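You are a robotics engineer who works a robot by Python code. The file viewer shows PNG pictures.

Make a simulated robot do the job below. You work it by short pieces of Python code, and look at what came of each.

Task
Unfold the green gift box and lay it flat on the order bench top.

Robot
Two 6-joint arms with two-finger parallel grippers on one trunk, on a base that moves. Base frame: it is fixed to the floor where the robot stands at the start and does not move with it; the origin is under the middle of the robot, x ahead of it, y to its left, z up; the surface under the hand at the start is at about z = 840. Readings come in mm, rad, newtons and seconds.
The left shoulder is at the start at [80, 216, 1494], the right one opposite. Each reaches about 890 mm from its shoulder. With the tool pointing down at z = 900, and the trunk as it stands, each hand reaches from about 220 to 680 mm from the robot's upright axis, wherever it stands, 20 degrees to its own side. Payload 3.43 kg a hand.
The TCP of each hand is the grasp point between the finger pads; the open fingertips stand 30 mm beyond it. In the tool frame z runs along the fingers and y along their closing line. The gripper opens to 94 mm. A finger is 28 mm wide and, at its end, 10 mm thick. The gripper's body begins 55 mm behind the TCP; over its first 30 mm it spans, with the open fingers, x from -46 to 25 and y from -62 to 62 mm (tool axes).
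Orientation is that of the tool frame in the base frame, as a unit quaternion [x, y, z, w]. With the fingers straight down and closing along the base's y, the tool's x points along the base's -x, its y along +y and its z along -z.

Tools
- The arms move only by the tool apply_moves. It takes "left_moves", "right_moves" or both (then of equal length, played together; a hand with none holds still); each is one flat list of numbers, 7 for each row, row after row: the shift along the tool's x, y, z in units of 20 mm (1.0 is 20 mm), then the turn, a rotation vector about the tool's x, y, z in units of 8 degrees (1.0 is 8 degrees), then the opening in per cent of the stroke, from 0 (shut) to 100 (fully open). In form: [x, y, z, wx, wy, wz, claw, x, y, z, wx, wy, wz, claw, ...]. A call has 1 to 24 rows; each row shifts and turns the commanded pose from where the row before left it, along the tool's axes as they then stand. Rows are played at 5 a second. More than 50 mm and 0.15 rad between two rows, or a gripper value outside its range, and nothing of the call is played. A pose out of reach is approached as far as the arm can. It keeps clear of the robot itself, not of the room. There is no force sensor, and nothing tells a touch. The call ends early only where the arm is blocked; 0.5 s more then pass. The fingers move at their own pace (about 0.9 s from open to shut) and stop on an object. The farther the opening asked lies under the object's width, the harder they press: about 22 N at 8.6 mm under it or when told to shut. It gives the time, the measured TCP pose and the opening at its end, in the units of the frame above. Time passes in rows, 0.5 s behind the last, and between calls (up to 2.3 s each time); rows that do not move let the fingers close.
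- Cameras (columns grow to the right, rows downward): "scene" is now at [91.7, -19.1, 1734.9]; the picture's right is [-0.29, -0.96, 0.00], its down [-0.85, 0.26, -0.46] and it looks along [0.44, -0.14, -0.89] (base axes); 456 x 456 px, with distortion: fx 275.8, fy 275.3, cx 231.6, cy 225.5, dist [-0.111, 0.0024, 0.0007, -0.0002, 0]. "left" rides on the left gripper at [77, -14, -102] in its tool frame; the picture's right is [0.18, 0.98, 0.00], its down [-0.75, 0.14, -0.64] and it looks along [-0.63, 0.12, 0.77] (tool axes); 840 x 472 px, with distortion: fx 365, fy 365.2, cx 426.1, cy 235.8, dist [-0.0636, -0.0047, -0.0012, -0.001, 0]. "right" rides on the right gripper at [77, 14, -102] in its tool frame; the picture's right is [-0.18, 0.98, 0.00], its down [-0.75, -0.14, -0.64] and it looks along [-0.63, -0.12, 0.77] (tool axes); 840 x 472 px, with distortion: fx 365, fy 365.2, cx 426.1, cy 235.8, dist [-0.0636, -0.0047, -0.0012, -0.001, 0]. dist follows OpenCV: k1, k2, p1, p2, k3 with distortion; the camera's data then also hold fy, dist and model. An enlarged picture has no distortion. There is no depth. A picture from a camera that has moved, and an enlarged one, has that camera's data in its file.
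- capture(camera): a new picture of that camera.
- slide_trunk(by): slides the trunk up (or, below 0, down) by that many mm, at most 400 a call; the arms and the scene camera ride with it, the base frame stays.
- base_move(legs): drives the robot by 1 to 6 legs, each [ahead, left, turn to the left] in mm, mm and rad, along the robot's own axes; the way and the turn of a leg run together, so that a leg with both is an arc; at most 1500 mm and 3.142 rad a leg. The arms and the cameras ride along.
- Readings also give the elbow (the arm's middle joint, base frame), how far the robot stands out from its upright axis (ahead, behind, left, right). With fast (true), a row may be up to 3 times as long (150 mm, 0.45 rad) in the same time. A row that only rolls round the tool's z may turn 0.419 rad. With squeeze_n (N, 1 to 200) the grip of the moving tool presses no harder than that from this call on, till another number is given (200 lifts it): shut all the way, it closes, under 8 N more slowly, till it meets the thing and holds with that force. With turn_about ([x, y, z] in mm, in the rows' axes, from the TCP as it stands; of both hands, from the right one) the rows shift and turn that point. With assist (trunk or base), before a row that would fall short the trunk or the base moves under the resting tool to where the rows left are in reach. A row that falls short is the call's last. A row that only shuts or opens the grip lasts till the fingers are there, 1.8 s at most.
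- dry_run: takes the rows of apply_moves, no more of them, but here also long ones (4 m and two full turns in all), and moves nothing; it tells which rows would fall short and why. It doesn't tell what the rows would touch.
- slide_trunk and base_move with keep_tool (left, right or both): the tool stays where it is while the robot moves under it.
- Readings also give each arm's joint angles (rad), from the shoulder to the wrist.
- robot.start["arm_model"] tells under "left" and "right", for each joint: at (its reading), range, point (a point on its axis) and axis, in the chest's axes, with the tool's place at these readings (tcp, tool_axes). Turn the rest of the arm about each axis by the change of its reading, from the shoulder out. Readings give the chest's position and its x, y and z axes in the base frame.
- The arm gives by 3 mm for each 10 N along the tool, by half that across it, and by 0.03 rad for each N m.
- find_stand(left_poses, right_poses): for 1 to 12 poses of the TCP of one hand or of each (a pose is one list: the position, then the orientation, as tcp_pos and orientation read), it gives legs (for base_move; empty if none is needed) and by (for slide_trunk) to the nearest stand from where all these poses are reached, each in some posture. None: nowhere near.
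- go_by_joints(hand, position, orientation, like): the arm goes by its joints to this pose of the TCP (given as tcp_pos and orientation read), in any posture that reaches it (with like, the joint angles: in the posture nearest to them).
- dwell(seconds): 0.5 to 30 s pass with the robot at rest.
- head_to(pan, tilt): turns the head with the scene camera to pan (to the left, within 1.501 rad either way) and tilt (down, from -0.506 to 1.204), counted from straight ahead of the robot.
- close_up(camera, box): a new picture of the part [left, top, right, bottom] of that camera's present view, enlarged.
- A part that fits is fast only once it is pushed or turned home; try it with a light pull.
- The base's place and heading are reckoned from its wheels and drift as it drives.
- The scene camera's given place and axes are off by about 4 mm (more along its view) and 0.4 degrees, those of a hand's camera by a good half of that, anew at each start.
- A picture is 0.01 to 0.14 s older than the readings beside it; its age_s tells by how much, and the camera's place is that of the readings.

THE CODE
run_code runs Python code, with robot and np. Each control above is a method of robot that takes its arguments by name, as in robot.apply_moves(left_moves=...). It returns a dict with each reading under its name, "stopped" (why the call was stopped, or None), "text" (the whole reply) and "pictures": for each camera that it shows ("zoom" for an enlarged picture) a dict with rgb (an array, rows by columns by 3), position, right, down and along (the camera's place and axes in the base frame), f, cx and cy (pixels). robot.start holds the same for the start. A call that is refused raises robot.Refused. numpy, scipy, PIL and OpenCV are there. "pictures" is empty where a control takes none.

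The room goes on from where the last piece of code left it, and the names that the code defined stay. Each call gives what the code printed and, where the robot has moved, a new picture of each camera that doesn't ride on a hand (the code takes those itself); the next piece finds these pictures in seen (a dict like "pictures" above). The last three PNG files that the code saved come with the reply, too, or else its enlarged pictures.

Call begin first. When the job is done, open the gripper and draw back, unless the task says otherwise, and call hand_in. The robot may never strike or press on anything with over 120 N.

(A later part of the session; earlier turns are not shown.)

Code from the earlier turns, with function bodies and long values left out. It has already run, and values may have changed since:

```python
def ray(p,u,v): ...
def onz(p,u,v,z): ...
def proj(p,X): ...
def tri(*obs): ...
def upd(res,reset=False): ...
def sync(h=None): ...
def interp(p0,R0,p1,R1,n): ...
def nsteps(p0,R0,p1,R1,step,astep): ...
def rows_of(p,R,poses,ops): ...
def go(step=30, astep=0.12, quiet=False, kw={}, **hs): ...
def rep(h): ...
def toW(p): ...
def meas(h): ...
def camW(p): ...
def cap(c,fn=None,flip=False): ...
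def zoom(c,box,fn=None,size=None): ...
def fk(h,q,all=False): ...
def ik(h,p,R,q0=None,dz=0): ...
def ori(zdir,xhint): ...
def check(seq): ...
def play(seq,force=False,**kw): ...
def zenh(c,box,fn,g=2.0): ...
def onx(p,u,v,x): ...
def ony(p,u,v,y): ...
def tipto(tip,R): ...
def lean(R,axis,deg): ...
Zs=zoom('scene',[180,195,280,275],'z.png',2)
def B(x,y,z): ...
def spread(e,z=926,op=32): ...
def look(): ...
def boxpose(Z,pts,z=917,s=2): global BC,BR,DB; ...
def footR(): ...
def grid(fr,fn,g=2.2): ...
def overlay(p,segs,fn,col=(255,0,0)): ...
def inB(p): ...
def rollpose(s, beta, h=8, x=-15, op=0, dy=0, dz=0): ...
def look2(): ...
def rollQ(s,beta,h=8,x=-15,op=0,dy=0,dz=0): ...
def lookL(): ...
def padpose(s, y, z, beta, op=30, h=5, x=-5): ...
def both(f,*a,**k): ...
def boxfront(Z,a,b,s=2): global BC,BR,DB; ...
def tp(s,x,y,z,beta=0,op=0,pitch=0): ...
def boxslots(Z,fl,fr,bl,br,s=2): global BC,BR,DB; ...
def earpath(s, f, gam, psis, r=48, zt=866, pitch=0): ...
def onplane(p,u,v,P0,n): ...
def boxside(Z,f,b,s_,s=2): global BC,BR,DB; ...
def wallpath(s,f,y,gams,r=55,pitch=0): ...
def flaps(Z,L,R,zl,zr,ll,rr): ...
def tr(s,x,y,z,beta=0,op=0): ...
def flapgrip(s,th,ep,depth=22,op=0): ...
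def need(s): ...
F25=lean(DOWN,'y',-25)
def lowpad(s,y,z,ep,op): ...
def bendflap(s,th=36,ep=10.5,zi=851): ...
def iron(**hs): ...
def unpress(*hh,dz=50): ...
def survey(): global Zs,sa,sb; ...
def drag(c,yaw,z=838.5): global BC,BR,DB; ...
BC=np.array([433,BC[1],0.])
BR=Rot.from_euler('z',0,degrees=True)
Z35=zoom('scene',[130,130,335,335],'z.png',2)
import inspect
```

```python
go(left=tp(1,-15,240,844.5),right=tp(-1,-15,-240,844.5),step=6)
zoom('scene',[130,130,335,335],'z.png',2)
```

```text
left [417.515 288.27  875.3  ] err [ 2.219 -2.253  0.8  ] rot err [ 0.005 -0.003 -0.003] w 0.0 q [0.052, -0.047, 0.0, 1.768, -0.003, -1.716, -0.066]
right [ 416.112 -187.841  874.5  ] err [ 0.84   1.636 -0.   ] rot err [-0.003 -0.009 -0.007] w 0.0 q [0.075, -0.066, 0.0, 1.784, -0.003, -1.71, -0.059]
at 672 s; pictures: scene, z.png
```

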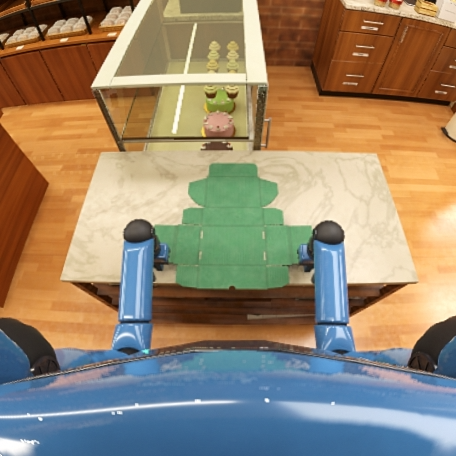

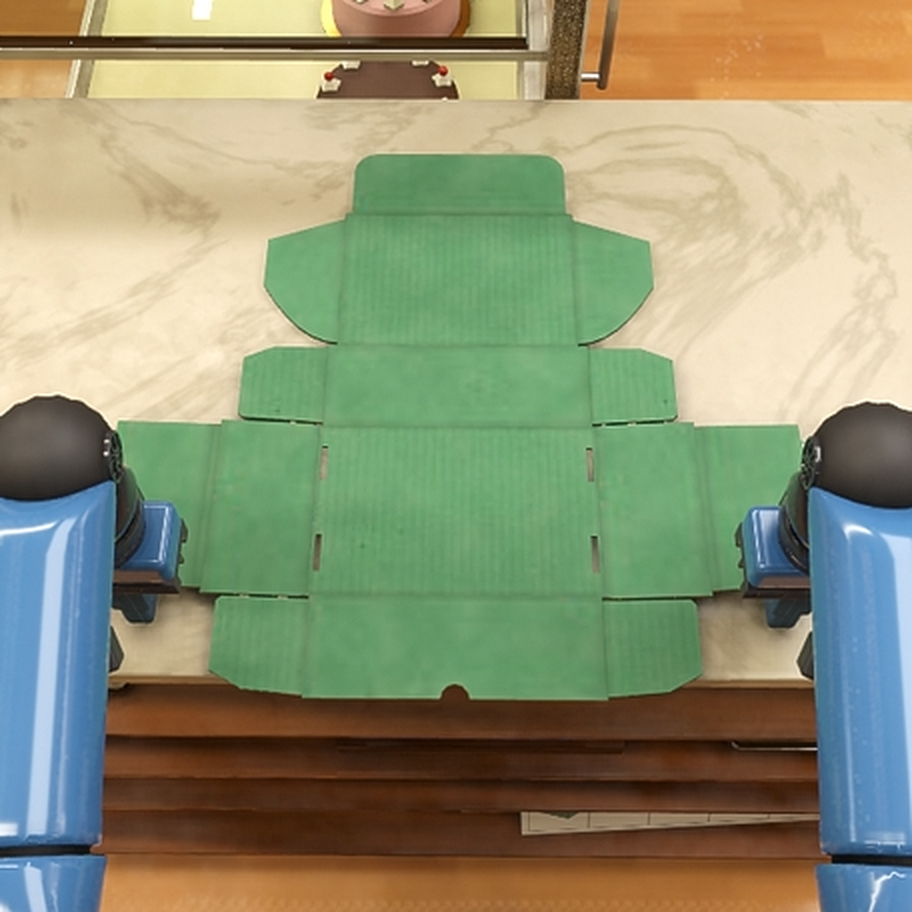

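```python
go(left=tp(1,25,240,844.5),right=tp(-1,25,-240,844.5),step=6)
go(left=[tp(1,15,242,845),tp(1,12,244,900)],right=[tp(-1,15,-242,845),tp(-1,12,-244,900)],step=10)
Z=zoom('scene',[130,130,335,335],'z.png',2)
```

```text
left [457.552 289.528 874.   ] err [ 2.255 -0.993 -0.5  ] rot err [ 0.004 -0.001 -0.005] w 0.0 q [0.047, 0.063, 0.0, 1.642, -0.005, -1.702, -0.061]
right [ 456.021 -187.468  874.5  ] err [ 0.748  2.011 -0.   ] rot err [-0.003 -0.005 -0.009] w 0.0 q [0.068, 0.044, 0.0, 1.665, -0.003, -1.702, -0.052]
left [443.645 293.663 930.3  ] err [ 1.348 -0.859  0.3  ] rot err [ 0.005 -0.005 -0.003] w 0.0 q [0.059, 0.042, 0.0, 1.843, -0.005, -1.88, -0.073]
right [ 440.579 -193.006  930.2  ] err [-1.693  0.471  0.2  ] rot err [-0.005 -0.009 -0.007] w 0.0 q [0.084, 0.023, 0.0, 1.864, -0.003, -1.878, -0.068]
at 676 s; pictures: scene, z.png
```

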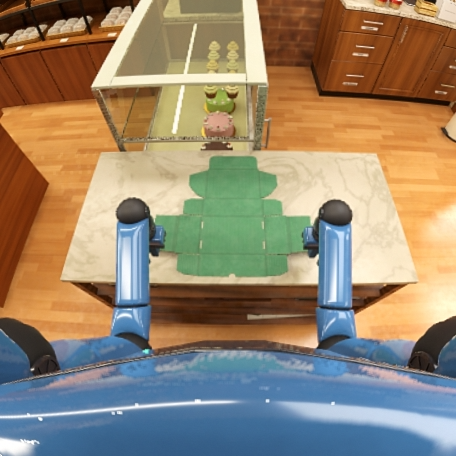

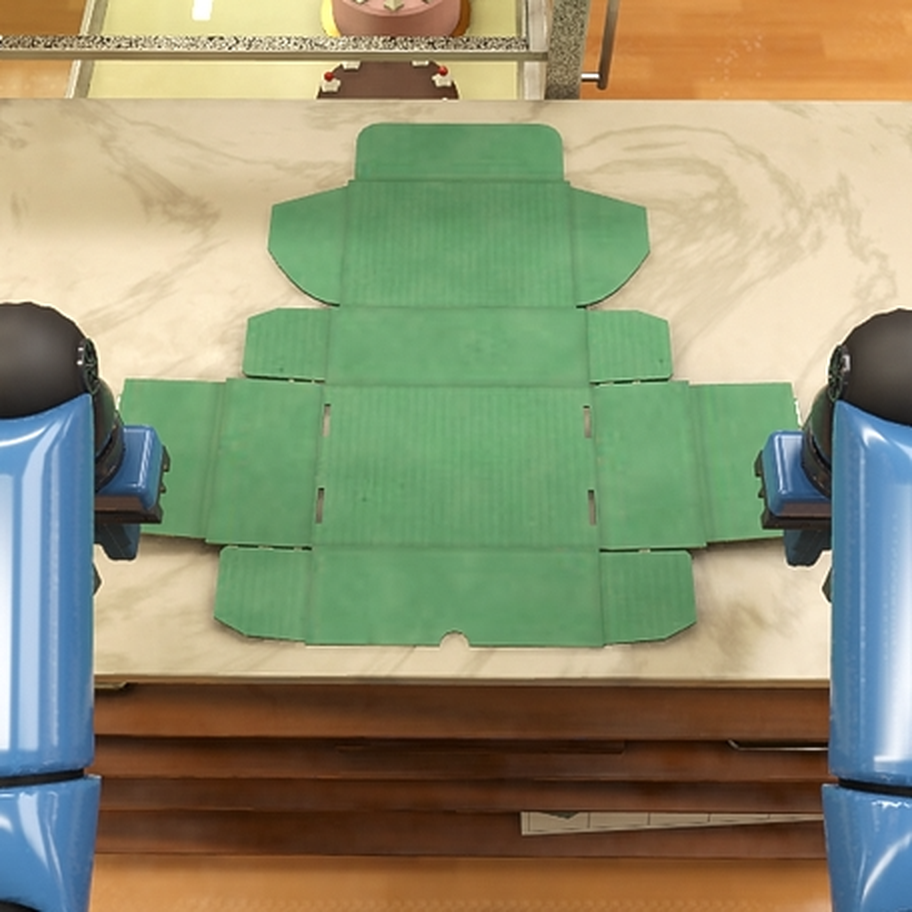

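```python
boxslots(Z,(320,506),(592,507),(327,420),(587,421))
print(BC)
survey()
```

```text
[538.103  50.573   0.   ] 0.18872898665218582 [array([-38.764, 106.581, 842.   ]), array([ -38.726, -105.942,  842.   ]), array([ 38.764, 105.469, 842.   ]), array([  38.726, -106.108,  842.   ])]
[538.103  50.573   0.   ]
at 678 s; pictures: scene, z.png, a.png, b.png
```

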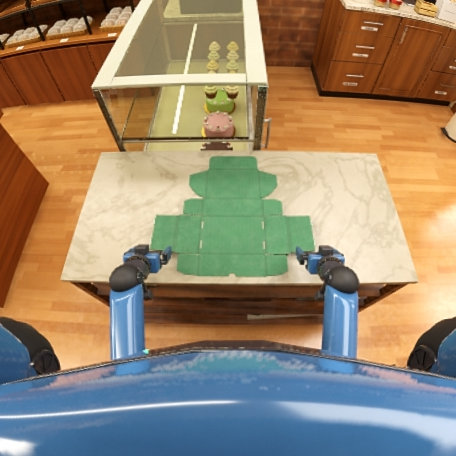

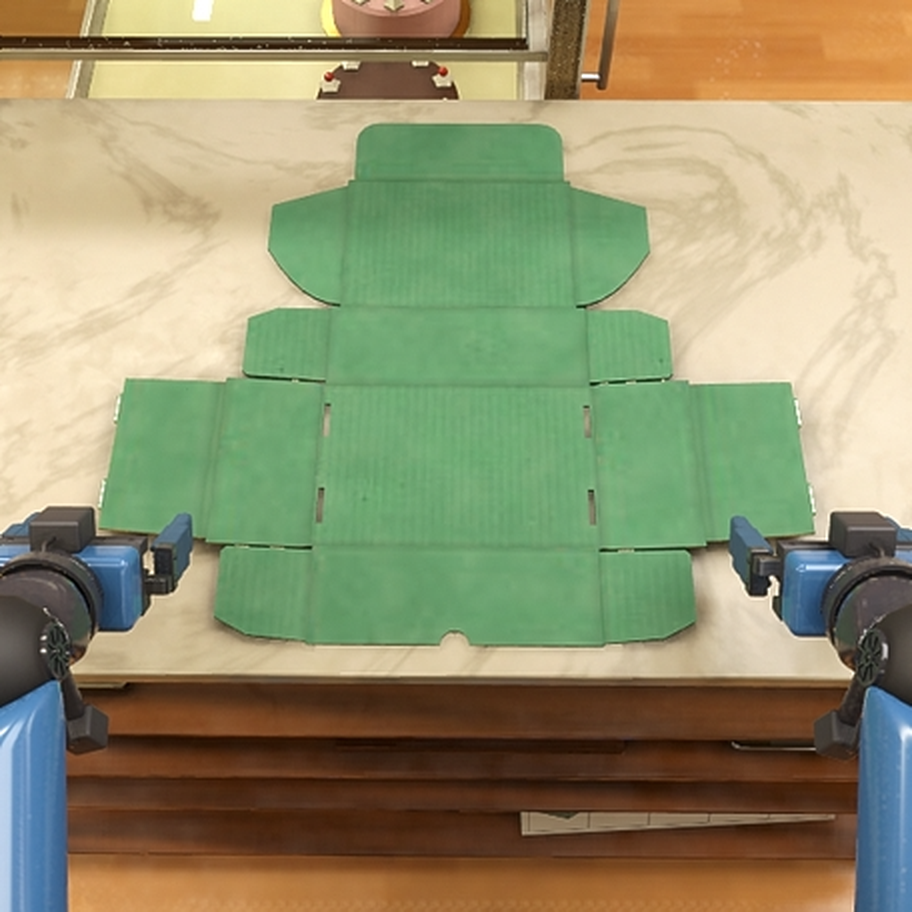

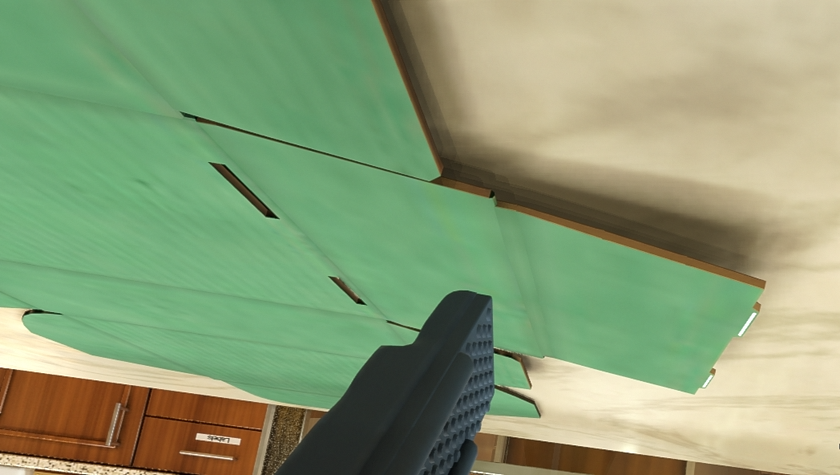

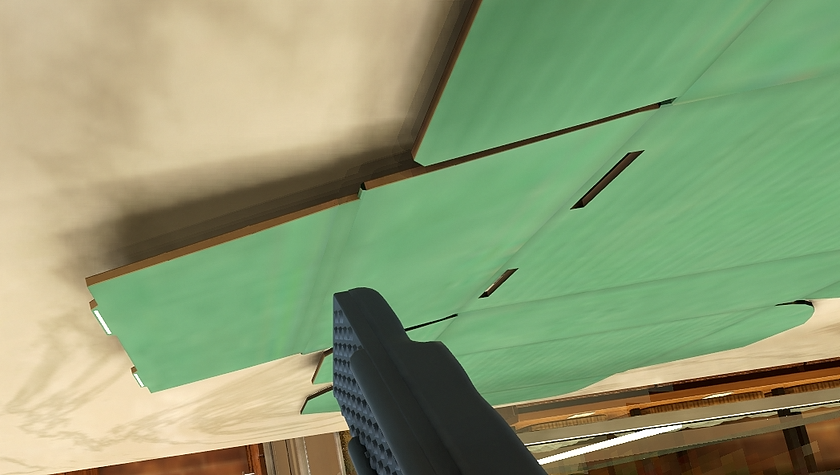

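```python
print(sa['rgb'].shape, sb['rgb'].shape, Zs['rgb'].shape)
def T(name,*obs):
    print(name, tri(*obs))
# scene zoom was shown at 2x
T('L flap front outer',(Zs,100/2,527/2),(sa,765,288))
T('L flap back outer',(Zs,125/2,378/2),(sa,695,393))
T('R flap front outer',(Zs,814/2,534/2),(sb,87,285))
T('R flap back outer',(Zs,791/2,383/2),(sb,151,392))
T('L front ear back outer',(Zs,220/2,549/2),(sa,437,178))
T('R front ear back outer',(Zs,690/2,553/2),(sb,420,164))
T('L slot',(Zs,320/2,506/2),(sa,244,190))
T('R slot',(Zs,592/2,507/2),(sb,607,180))
T('L wall crease front',(Zs,206/2,542/2),(sa,492,196))
T('R wall crease front',(Zs,706/2,547/2),(sb,362,190))
```

```text
(475, 840, 3) (475, 840, 3) (456, 456, 3)
L flap front outer (array([470.32 , 323.407, 862.29 ]), [3.6197676774501515, 3.6197676774500898])
L flap back outer (array([605.193, 324.04 , 859.085]), [2.979342882132146, 2.979342882132242])
R flap front outer (array([ 467.333, -219.586,  864.854]), [1.3382975196050408, 1.338297519605022])
R flap back outer (array([ 602.355, -221.108,  862.088]), [1.256819432894246, 1.2568194328942681])
L front ear back outer (array([458.936, 231.447, 852.423]), [2.657952447958941, 2.6579524479588374])
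R front ear back outer (array([ 456.546, -126.853,  853.979]), [1.0333066384148302, 1.0333066384149048])
L slot (array([500.42 , 158.929, 843.543]), [2.9016816346124887, 2.9016816346125607])
R slot (array([498.531, -55.934, 846.144]), [1.2503939682553158, 1.2503939682554257])
L wall crease front (array([465.566, 243.701, 850.598]), [3.1776724777007637, 3.177672477700822])
R wall crease front (array([ 461.683, -139.989,  854.581]), [1.776870428275223, 1.7768704282752628])
at 678 s; pictures: none, as the robot has not moved
```

```python
sa0,sb0=sa,sb
upd(robot.dwell(seconds=20))
sa1=zoom('left',[60,0,520,220],'a.png'); sb1=zoom('right',[330,0,790,220],'b.png')
import cv2
def mask(p):
    a=p['rgb'].astype(int); return ((a[...,1]-a[...,0])>25)
for p0,p1 in((sa0,sa1),(sb0,sb1)):
    m0,m1=mask(p0),mask(p1); print((m0^m1).sum(), m0.sum())
```

```text
3891 191215
1828 183628
at 698 s; pictures: scene, a.png, b.png
```

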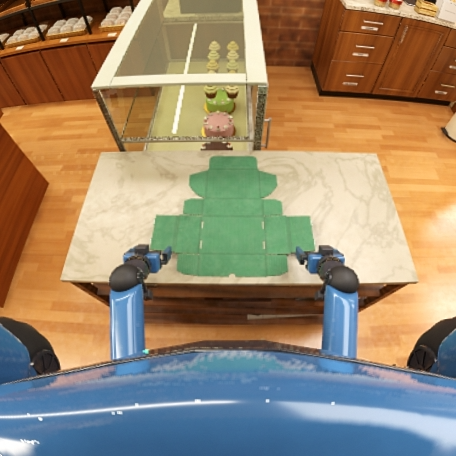

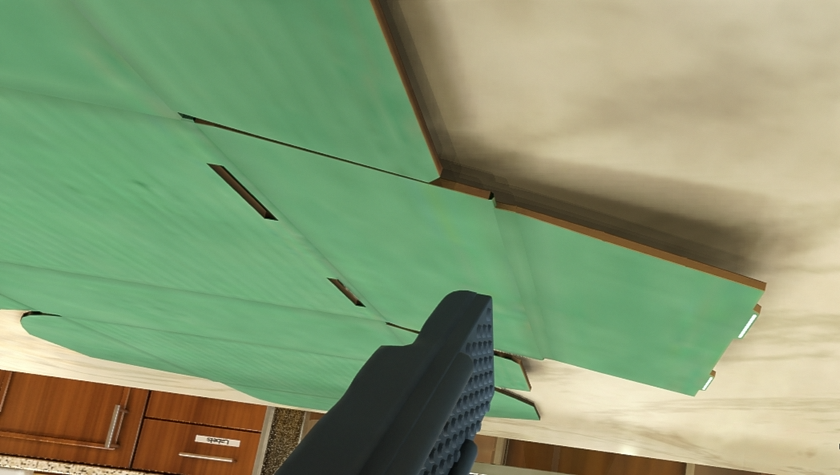

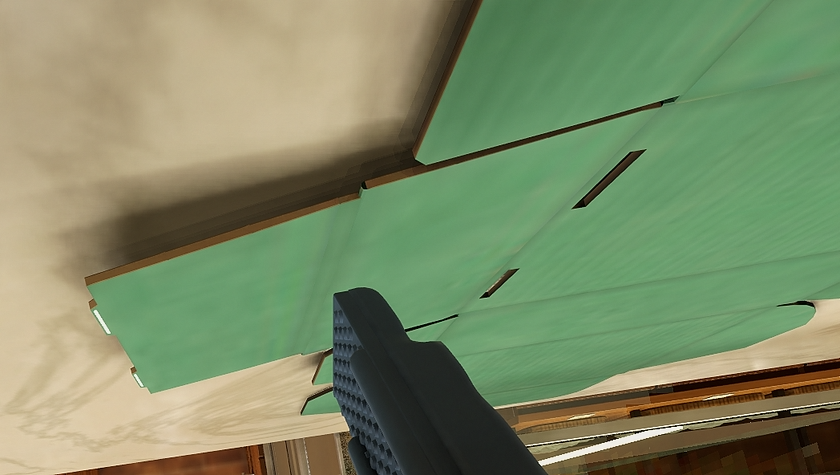

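```python
def pressboth(x,y,hold=2.0,z=837):
    go(left=tp(1,x,y,885),right=tp(-1,x,-y,885),step=22,astep=0.14,quiet=True)
    go(left=tp(1,x,y,z),right=tp(-1,x,-y,z),step=6)
    upd(robot.dwell(seconds=hold))
    go(left=tp(1,x,y,885),right=tp(-1,x,-y,885),step=8,quiet=True)
go(left=tp(1,-40,240,905),right=tp(-1,-40,-240,905),step=22,astep=0.14,quiet=True)
pressboth(0,235,4)
pressboth(0,160,4)
pressboth(-112,160,4)
go(left=tp(1,-80,240,905),right=tp(-1,-80,-240,905),step=22,astep=0.14,quiet=True)
survey()
```

```text
left [539.571 283.629 873.4  ] err [ 2.241 -1.942  6.4  ] rot err [ 0.004 -0.01   0.002] w 0.0 q [0.024, 0.304, 0.0, 1.312, -0.003, -1.611, -0.03]
right [ 538.375 -182.616  873.1  ] err [-0.502  1.81   6.1  ] rot err [-0.002 -0.011 -0.005] w 0.0 q [0.047, 0.288, 0.0, 1.335, -0.002, -1.616, -0.038]
left [538.588 209.665 872.8  ] err [ 1.011 -0.907  5.8  ] rot err [ 0.005 -0.007  0.002] w 0.0 q [-0.136, 0.318, 0.0, 1.292, -0.007, -1.606, 0.131]
right [ 537.115 -107.604  873.   ] err [-1.515  1.822  6.   ] rot err [-0.004 -0.011 -0.005] w 0.0 q [-0.115, 0.297, 0.0, 1.321, -0.005, -1.611, 0.126]
left [427.873 208.056 872.7  ] err [ 2.296 -2.147  5.7  ] rot err [ 0.006 -0.009 -0.001] w 0.0 q [-0.18, -0.003, 0.0, 1.707, -0.007, -1.7, 0.175]
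right [ 426.53  -107.379  872.6  ] err [-0.101  2.416  5.6  ] rot err [-0.002 -0.011 -0.005] w 0.0 q [-0.157, -0.021, 0.0, 1.726, -0.005, -1.698, 0.166]
at 730 s; pictures: scene, z.png, a.png, b.png
```

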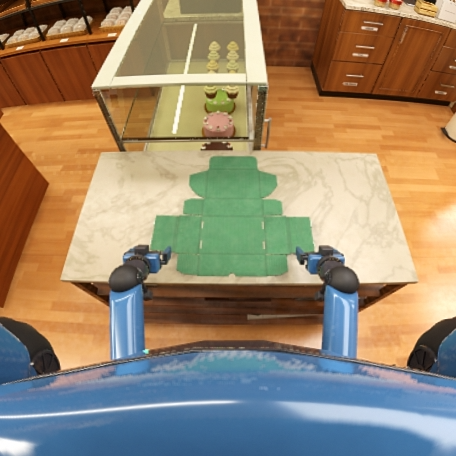

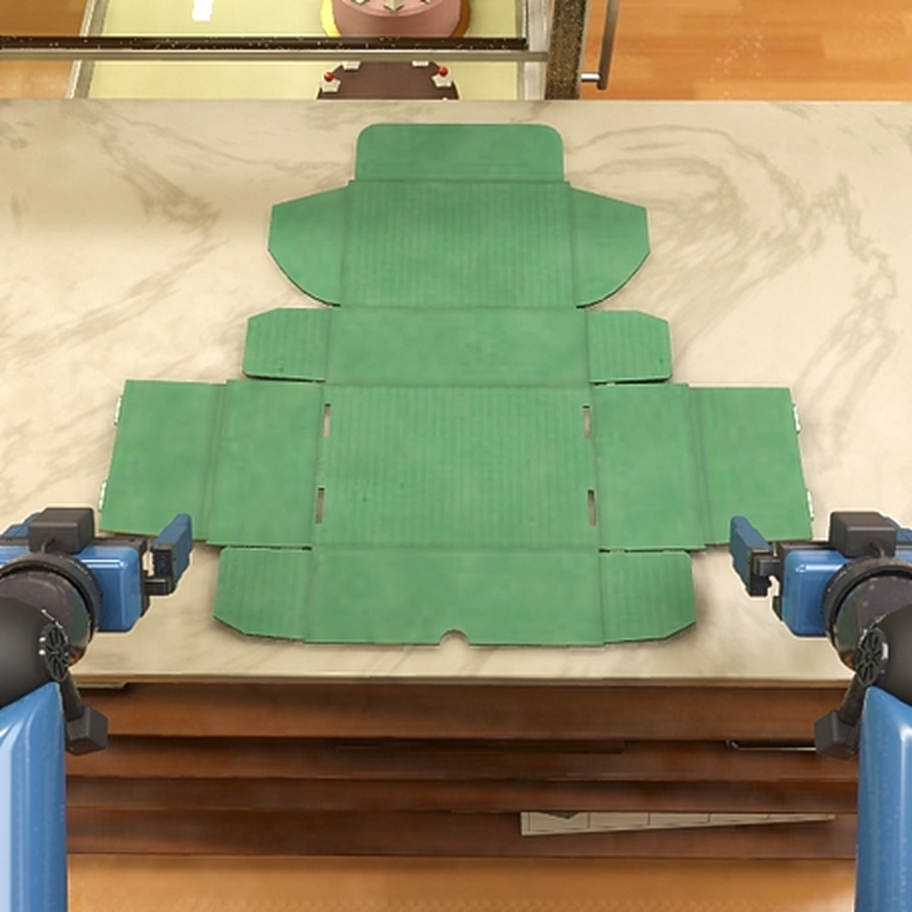

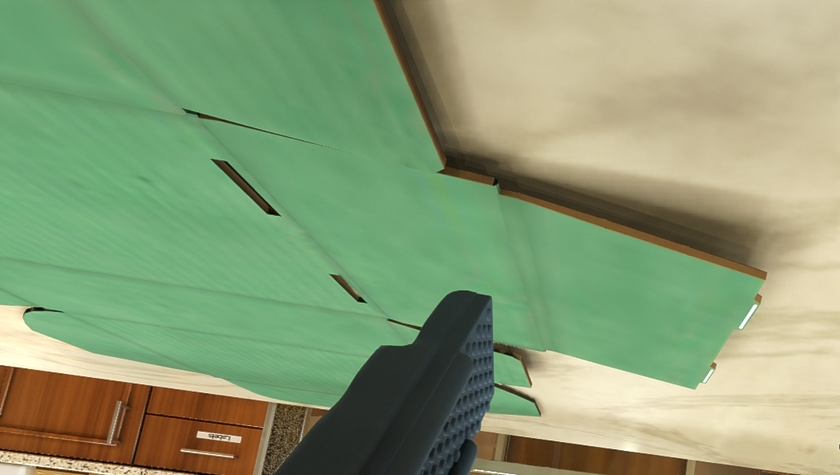

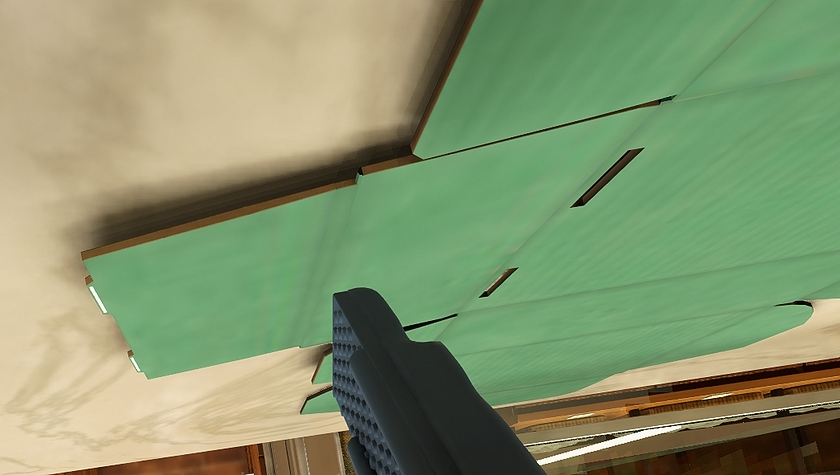

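```python
T('L flap front outer',(Zs,101/2,529/2),(sa,765,278))
T('R flap front outer',(Zs,811/2,539/2),(sb,83,260))
T('L front ear back outer',(Zs,220/2,549/2),(sa,441,172))
T('R front ear back outer',(Zs,690/2,553/2),(sb,418,158))
pa=cap('left','a.png'); pb=cap('right','b.png')
```

```text
L flap front outer (array([470.184, 323.521, 858.914]), [3.572794219313538, 3.572794219313397])
R flap front outer (array([ 467.178, -219.759,  856.033]), [1.570763441410134, 1.5707634414099754])
L front ear back outer (array([459.99 , 232.019, 849.712]), [2.551744343824354, 2.5517443438242844])
R front ear back outer (array([ 457.713, -127.141,  850.513]), [0.6248201793913524, 0.6248201793913457])
at 730 s; pictures: a.png, b.png
```

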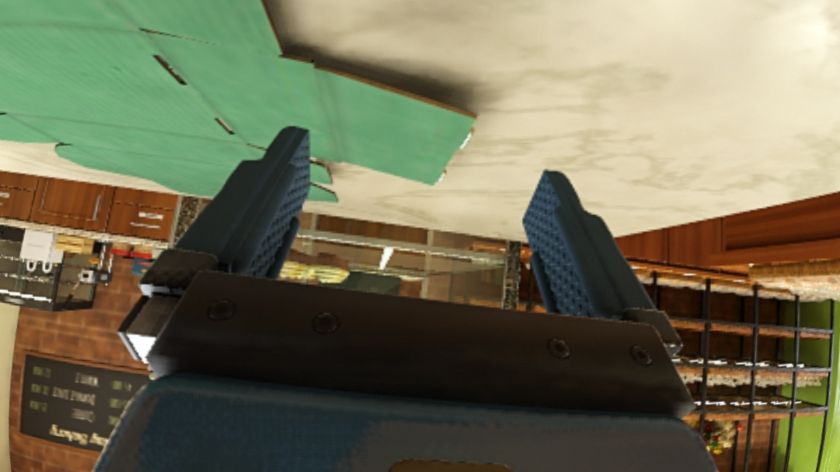

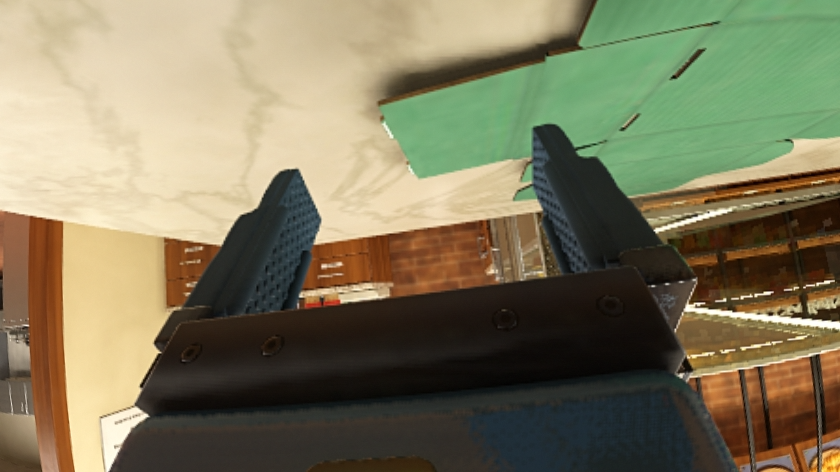

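```python
go(left=(B(-130,170,935),F25,100),right=(B(-130,-170,935),F25,100),step=22,astep=0.14)
pa=cap('left','a.png'); pb=cap('right','b.png')
Zs=zoom('scene',[130,130,335,335],'z.png',2)
```

```text
left [409.58  217.164 933.7  ] err [ 2.035 -2.98  -1.3  ] rot err [ 0.008 -0.001  0.007] w 93.9 q [-0.216, -0.284, 0.0, 2.115, -0.098, -1.403, 0.206]
right [ 407.222 -118.097  934.   ] err [-1.442  1.758 -1.   ] rot err [-0.008 -0.006 -0.001] w 93.8 q [-0.194, -0.305, 0.0, 2.128, -0.096, -1.389, 0.199]
at 731 s; pictures: scene, a.png, b.png, z.png
```

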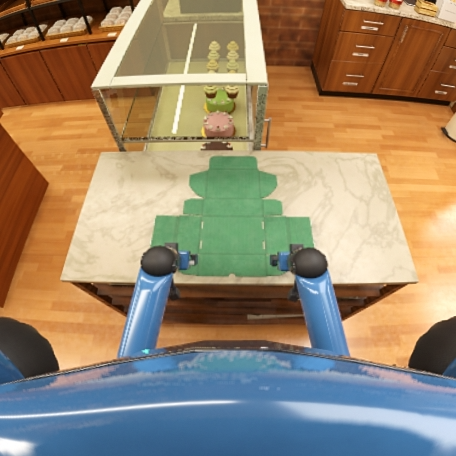

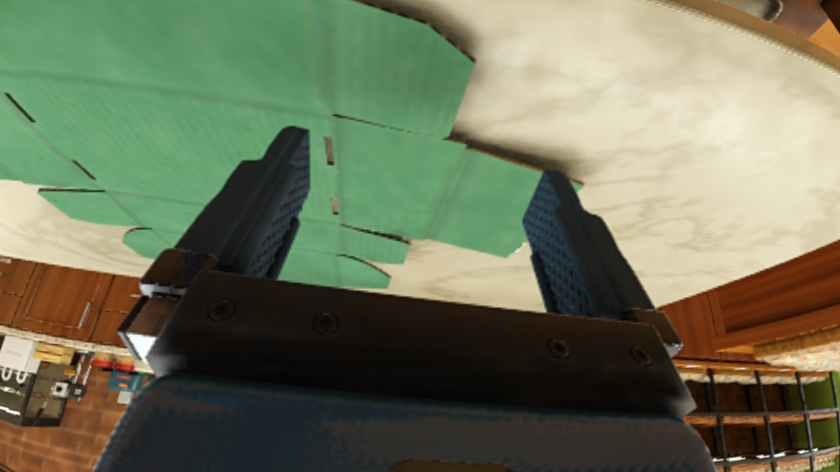

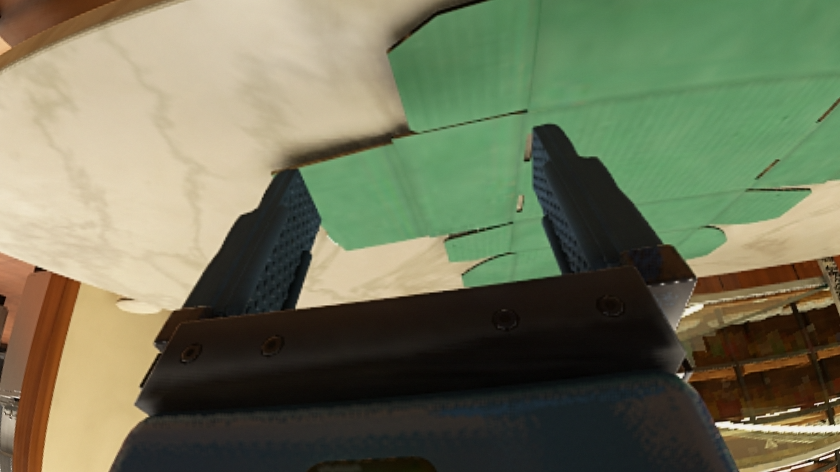

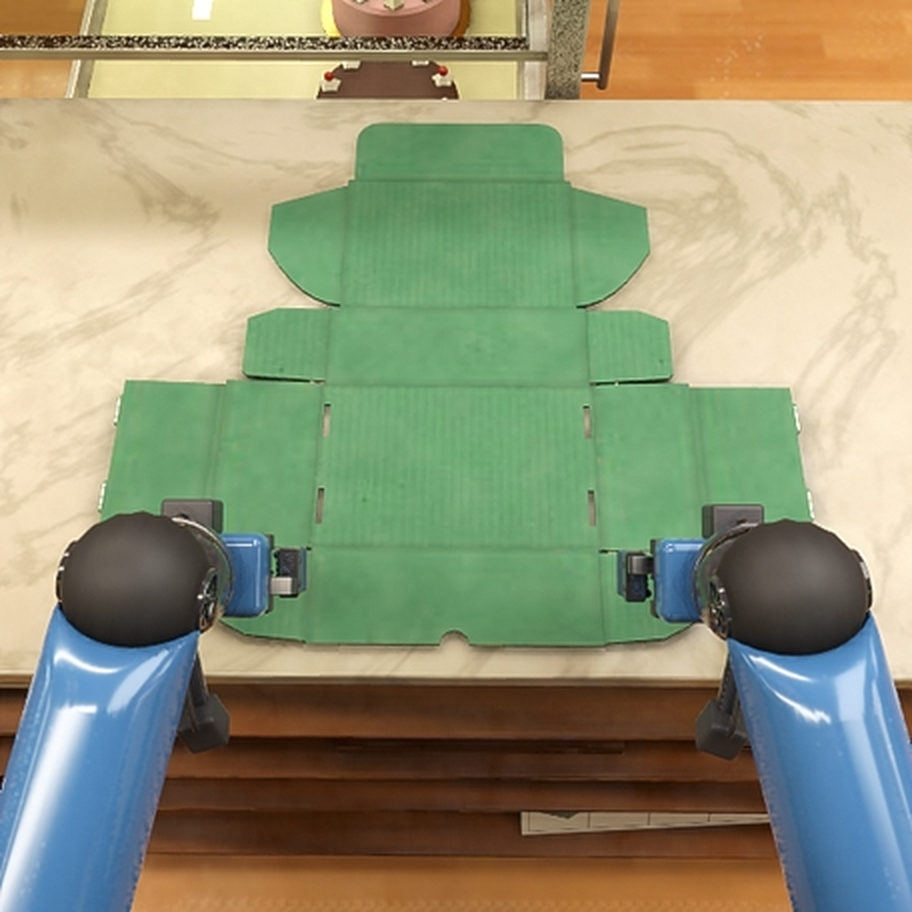

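```python
T('L front ear chamfer front',(Zs,249/2,635/2),(pa,430,25))
T('R front ear chamfer front',(Zs,660/2,640/2),(pb,437,14))
T('L slot',(Zs,320/2,506/2),(pa,329,151))
T('L back ear',(Zs,244/2,372/2),(pa,410,242))
T('R back ear',(Zs,672/2,376/2),(pb,445,240))
T('L lid flap far corner',(Zs,272/2,205/2),(pa,387,288))
T('R lid flap far corner',(Zs,646/2,208/2),(pb,465,288))
T('L flap back outer',(Zs,126/2,380/2),(pa,508,257))
T('R flap back outer',(Zs,790/2,388/2),(pb,347,250))
```

```text
L front ear chamfer front (array([393.67 , 206.185, 846.835]), [4.433084108892788, 4.433084108892682])
R front ear chamfer front (array([ 391.092, -101.26 ,  848.903]), [2.9480774173269255, 2.9480774173268554])
L slot (array([499.631, 158.93 , 843.426]), [2.2425002429598595, 2.2425002429598275])
L back ear (array([618.668, 229.433, 848.156]), [2.577473266247741, 2.5774732662476714])
R back ear (array([ 614.096, -126.953,  853.208]), [1.2218074528170433, 1.2218074528170892])
L lid flap far corner (array([801.53 , 221.251, 842.095]), [1.6970697646709234, 1.697069764670801])
R lid flap far corner (array([ 793.595, -119.804,  850.4  ]), [1.7338120943618265, 1.7338120943618909])
L flap back outer (array([603.269, 322.83 , 857.567]), [2.739611563100077, 2.7396115631000577])
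R flap back outer (array([ 601.137, -220.629,  856.125]), [0.657352013797568, 0.6573520137975455])
at 731 s; pictures: none, as the robot has not moved
```

```python
go(left=tp(1,-80,200,905),right=tp(-1,-80,-200,905),step=22,astep=0.14,quiet=True)
pressboth(0,198,8)
pressboth(0,255,15)
go(left=tp(1,-40,255,905),right=tp(-1,-40,-255,905),step=22,astep=0.14,quiet=True)
survey()
```

```text
left [539.348 246.473 872.2  ] err [ 1.896 -2.099  5.2  ] rot err [ 0.005 -0.005 -0.001] w 0.0 q [-0.054, 0.307, 0.0, 1.309, -0.003, -1.613, 0.049]
right [ 538.064 -143.845  871.8  ] err [-0.692  3.581  4.8  ] rot err [ 0.002 -0.01  -0.003] w 0.1 q [-0.033, 0.288, 0.0, 1.335, 0.0, -1.614, 0.04]
left [538.689 303.775 872.8  ] err [ 1.426 -1.797  5.8  ] rot err [ 0.005 -0.003 -0.001] w 0.0 q [0.068, 0.307, 0.0, 1.309, -0.003, -1.614, -0.075]
right [ 539.257 -202.445  873.8  ] err [0.314 1.981 6.8  ] rot err [-0.003 -0.007 -0.001] w 0.1 q [0.093, 0.291, 0.0, 1.332, 0.0, -1.616, -0.084]
at 770 s; pictures: scene, z.png, a.png, b.png
```

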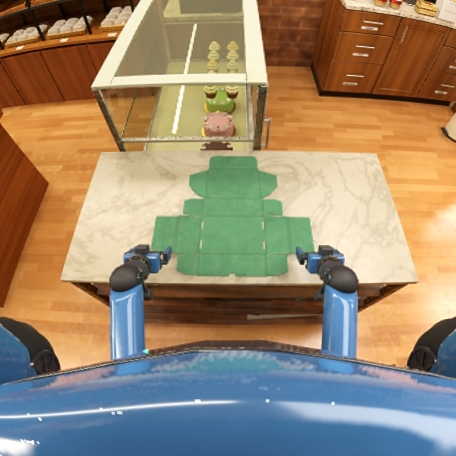

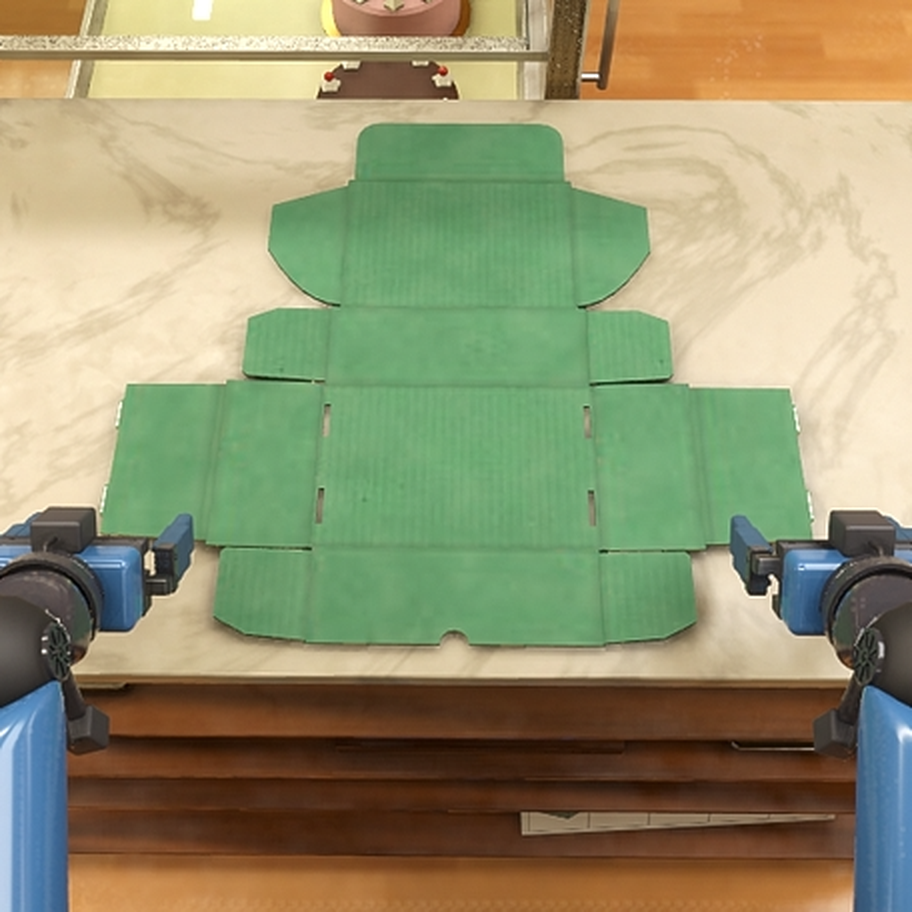

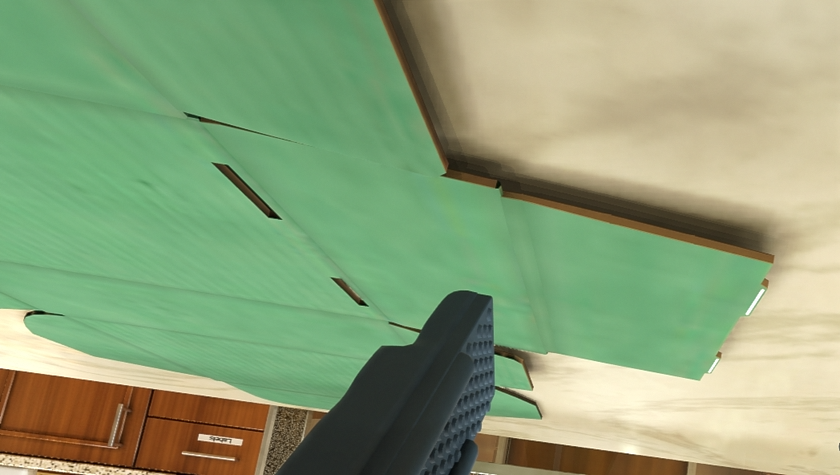

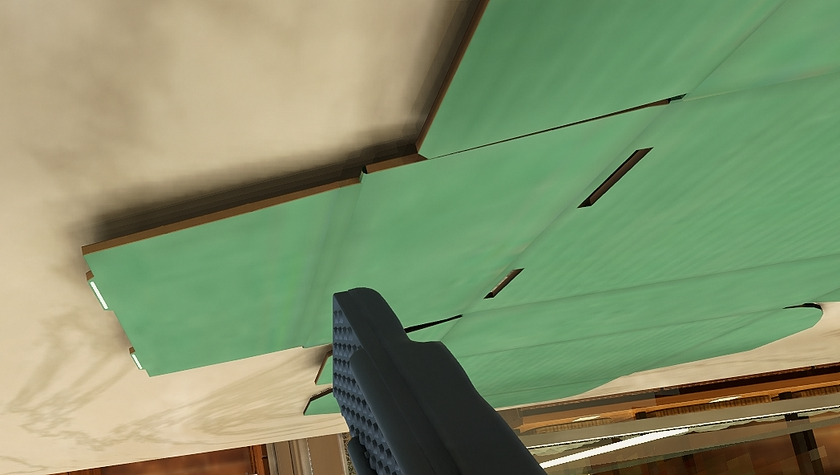

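```python
T('L flap back outer',(Zs,127/2,384/2),(sa,700,379))
T('R flap back outer',(Zs,790/2,389/2),(sb,150,376))
T('L slot',(Zs,320/2,506/2),(sa,247,191))
T('R slot',(Zs,592/2,508/2),(sb,615,178))
go(left=[([430,330,960],F25,100),([400,430,990],F25,100)],right=[([430,-230,960],F25,100),([400,-330,990],F25,100)],step=18,astep=0.12)
upd(robot.dwell(seconds=10))
Z=zoom('scene',[130,130,335,335],'z.png',2)
```

```text
L flap back outer (array([604.162, 323.526, 851.76 ]), [2.694000423002253, 2.694000423002117])
R flap back outer (array([ 603.208, -222.527,  851.885]), [1.276720880207365, 1.2767208802073662])
L slot (array([500.062, 158.513, 844.251]), [2.391059335439535, 2.3910593354395924])
R slot (array([499.112, -55.913, 843.955]), [1.1941850872998028, 1.194185087299902])
left [401.888 429.841 991.3  ] err [ 1.888 -0.159  1.3  ] rot err [ 0.001 -0.003 -0.007] w 93.5 q [0.588, -0.14, 0.0, 2.169, 0.243, -1.656, -0.538]
right [ 399.107 -327.584  989.7  ] err [-0.893  2.416 -0.3  ] rot err [ 0.    -0.005 -0.003] w 93.8 q [0.625, -0.159, 0.0, 2.183, 0.248, -1.653, -0.545]
at 782 s; pictures: scene, z.png
```

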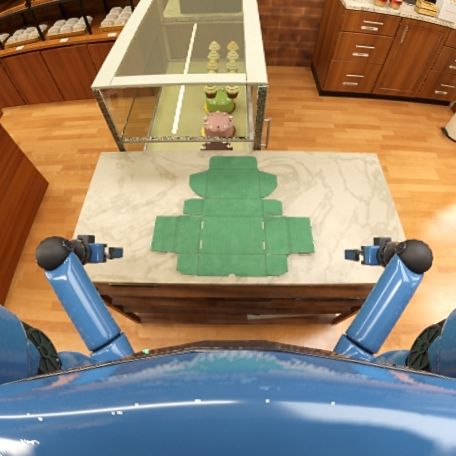

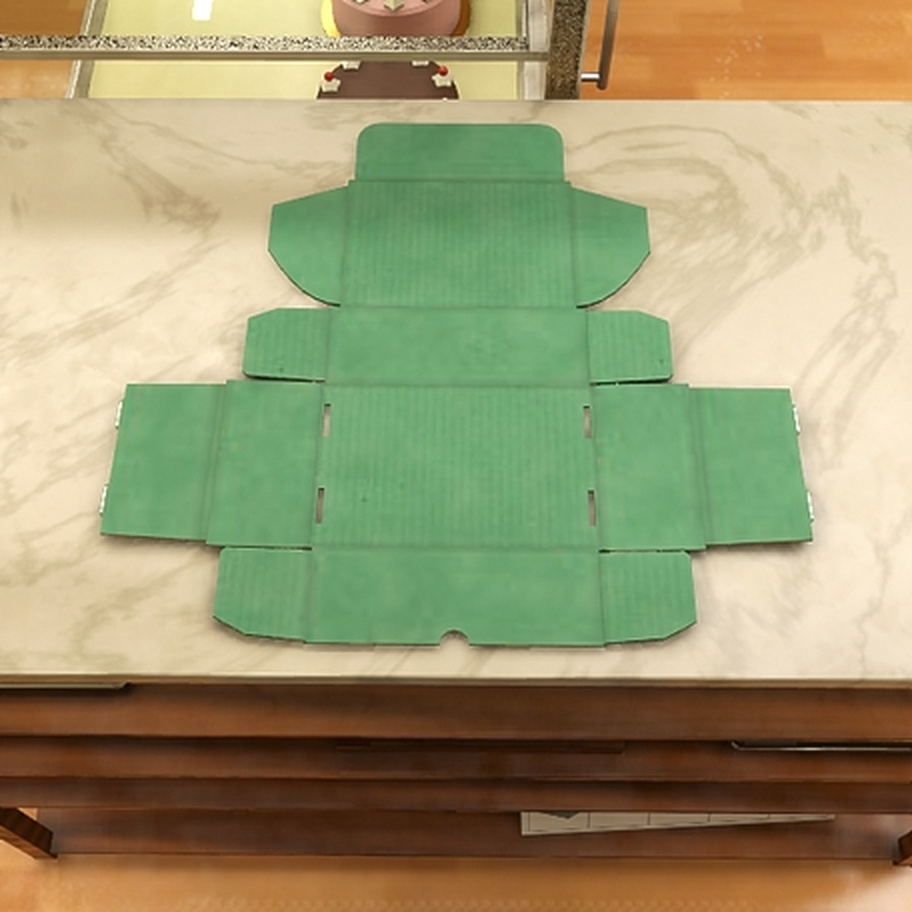

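Request:
hand_in()

```text
Handed in.
```

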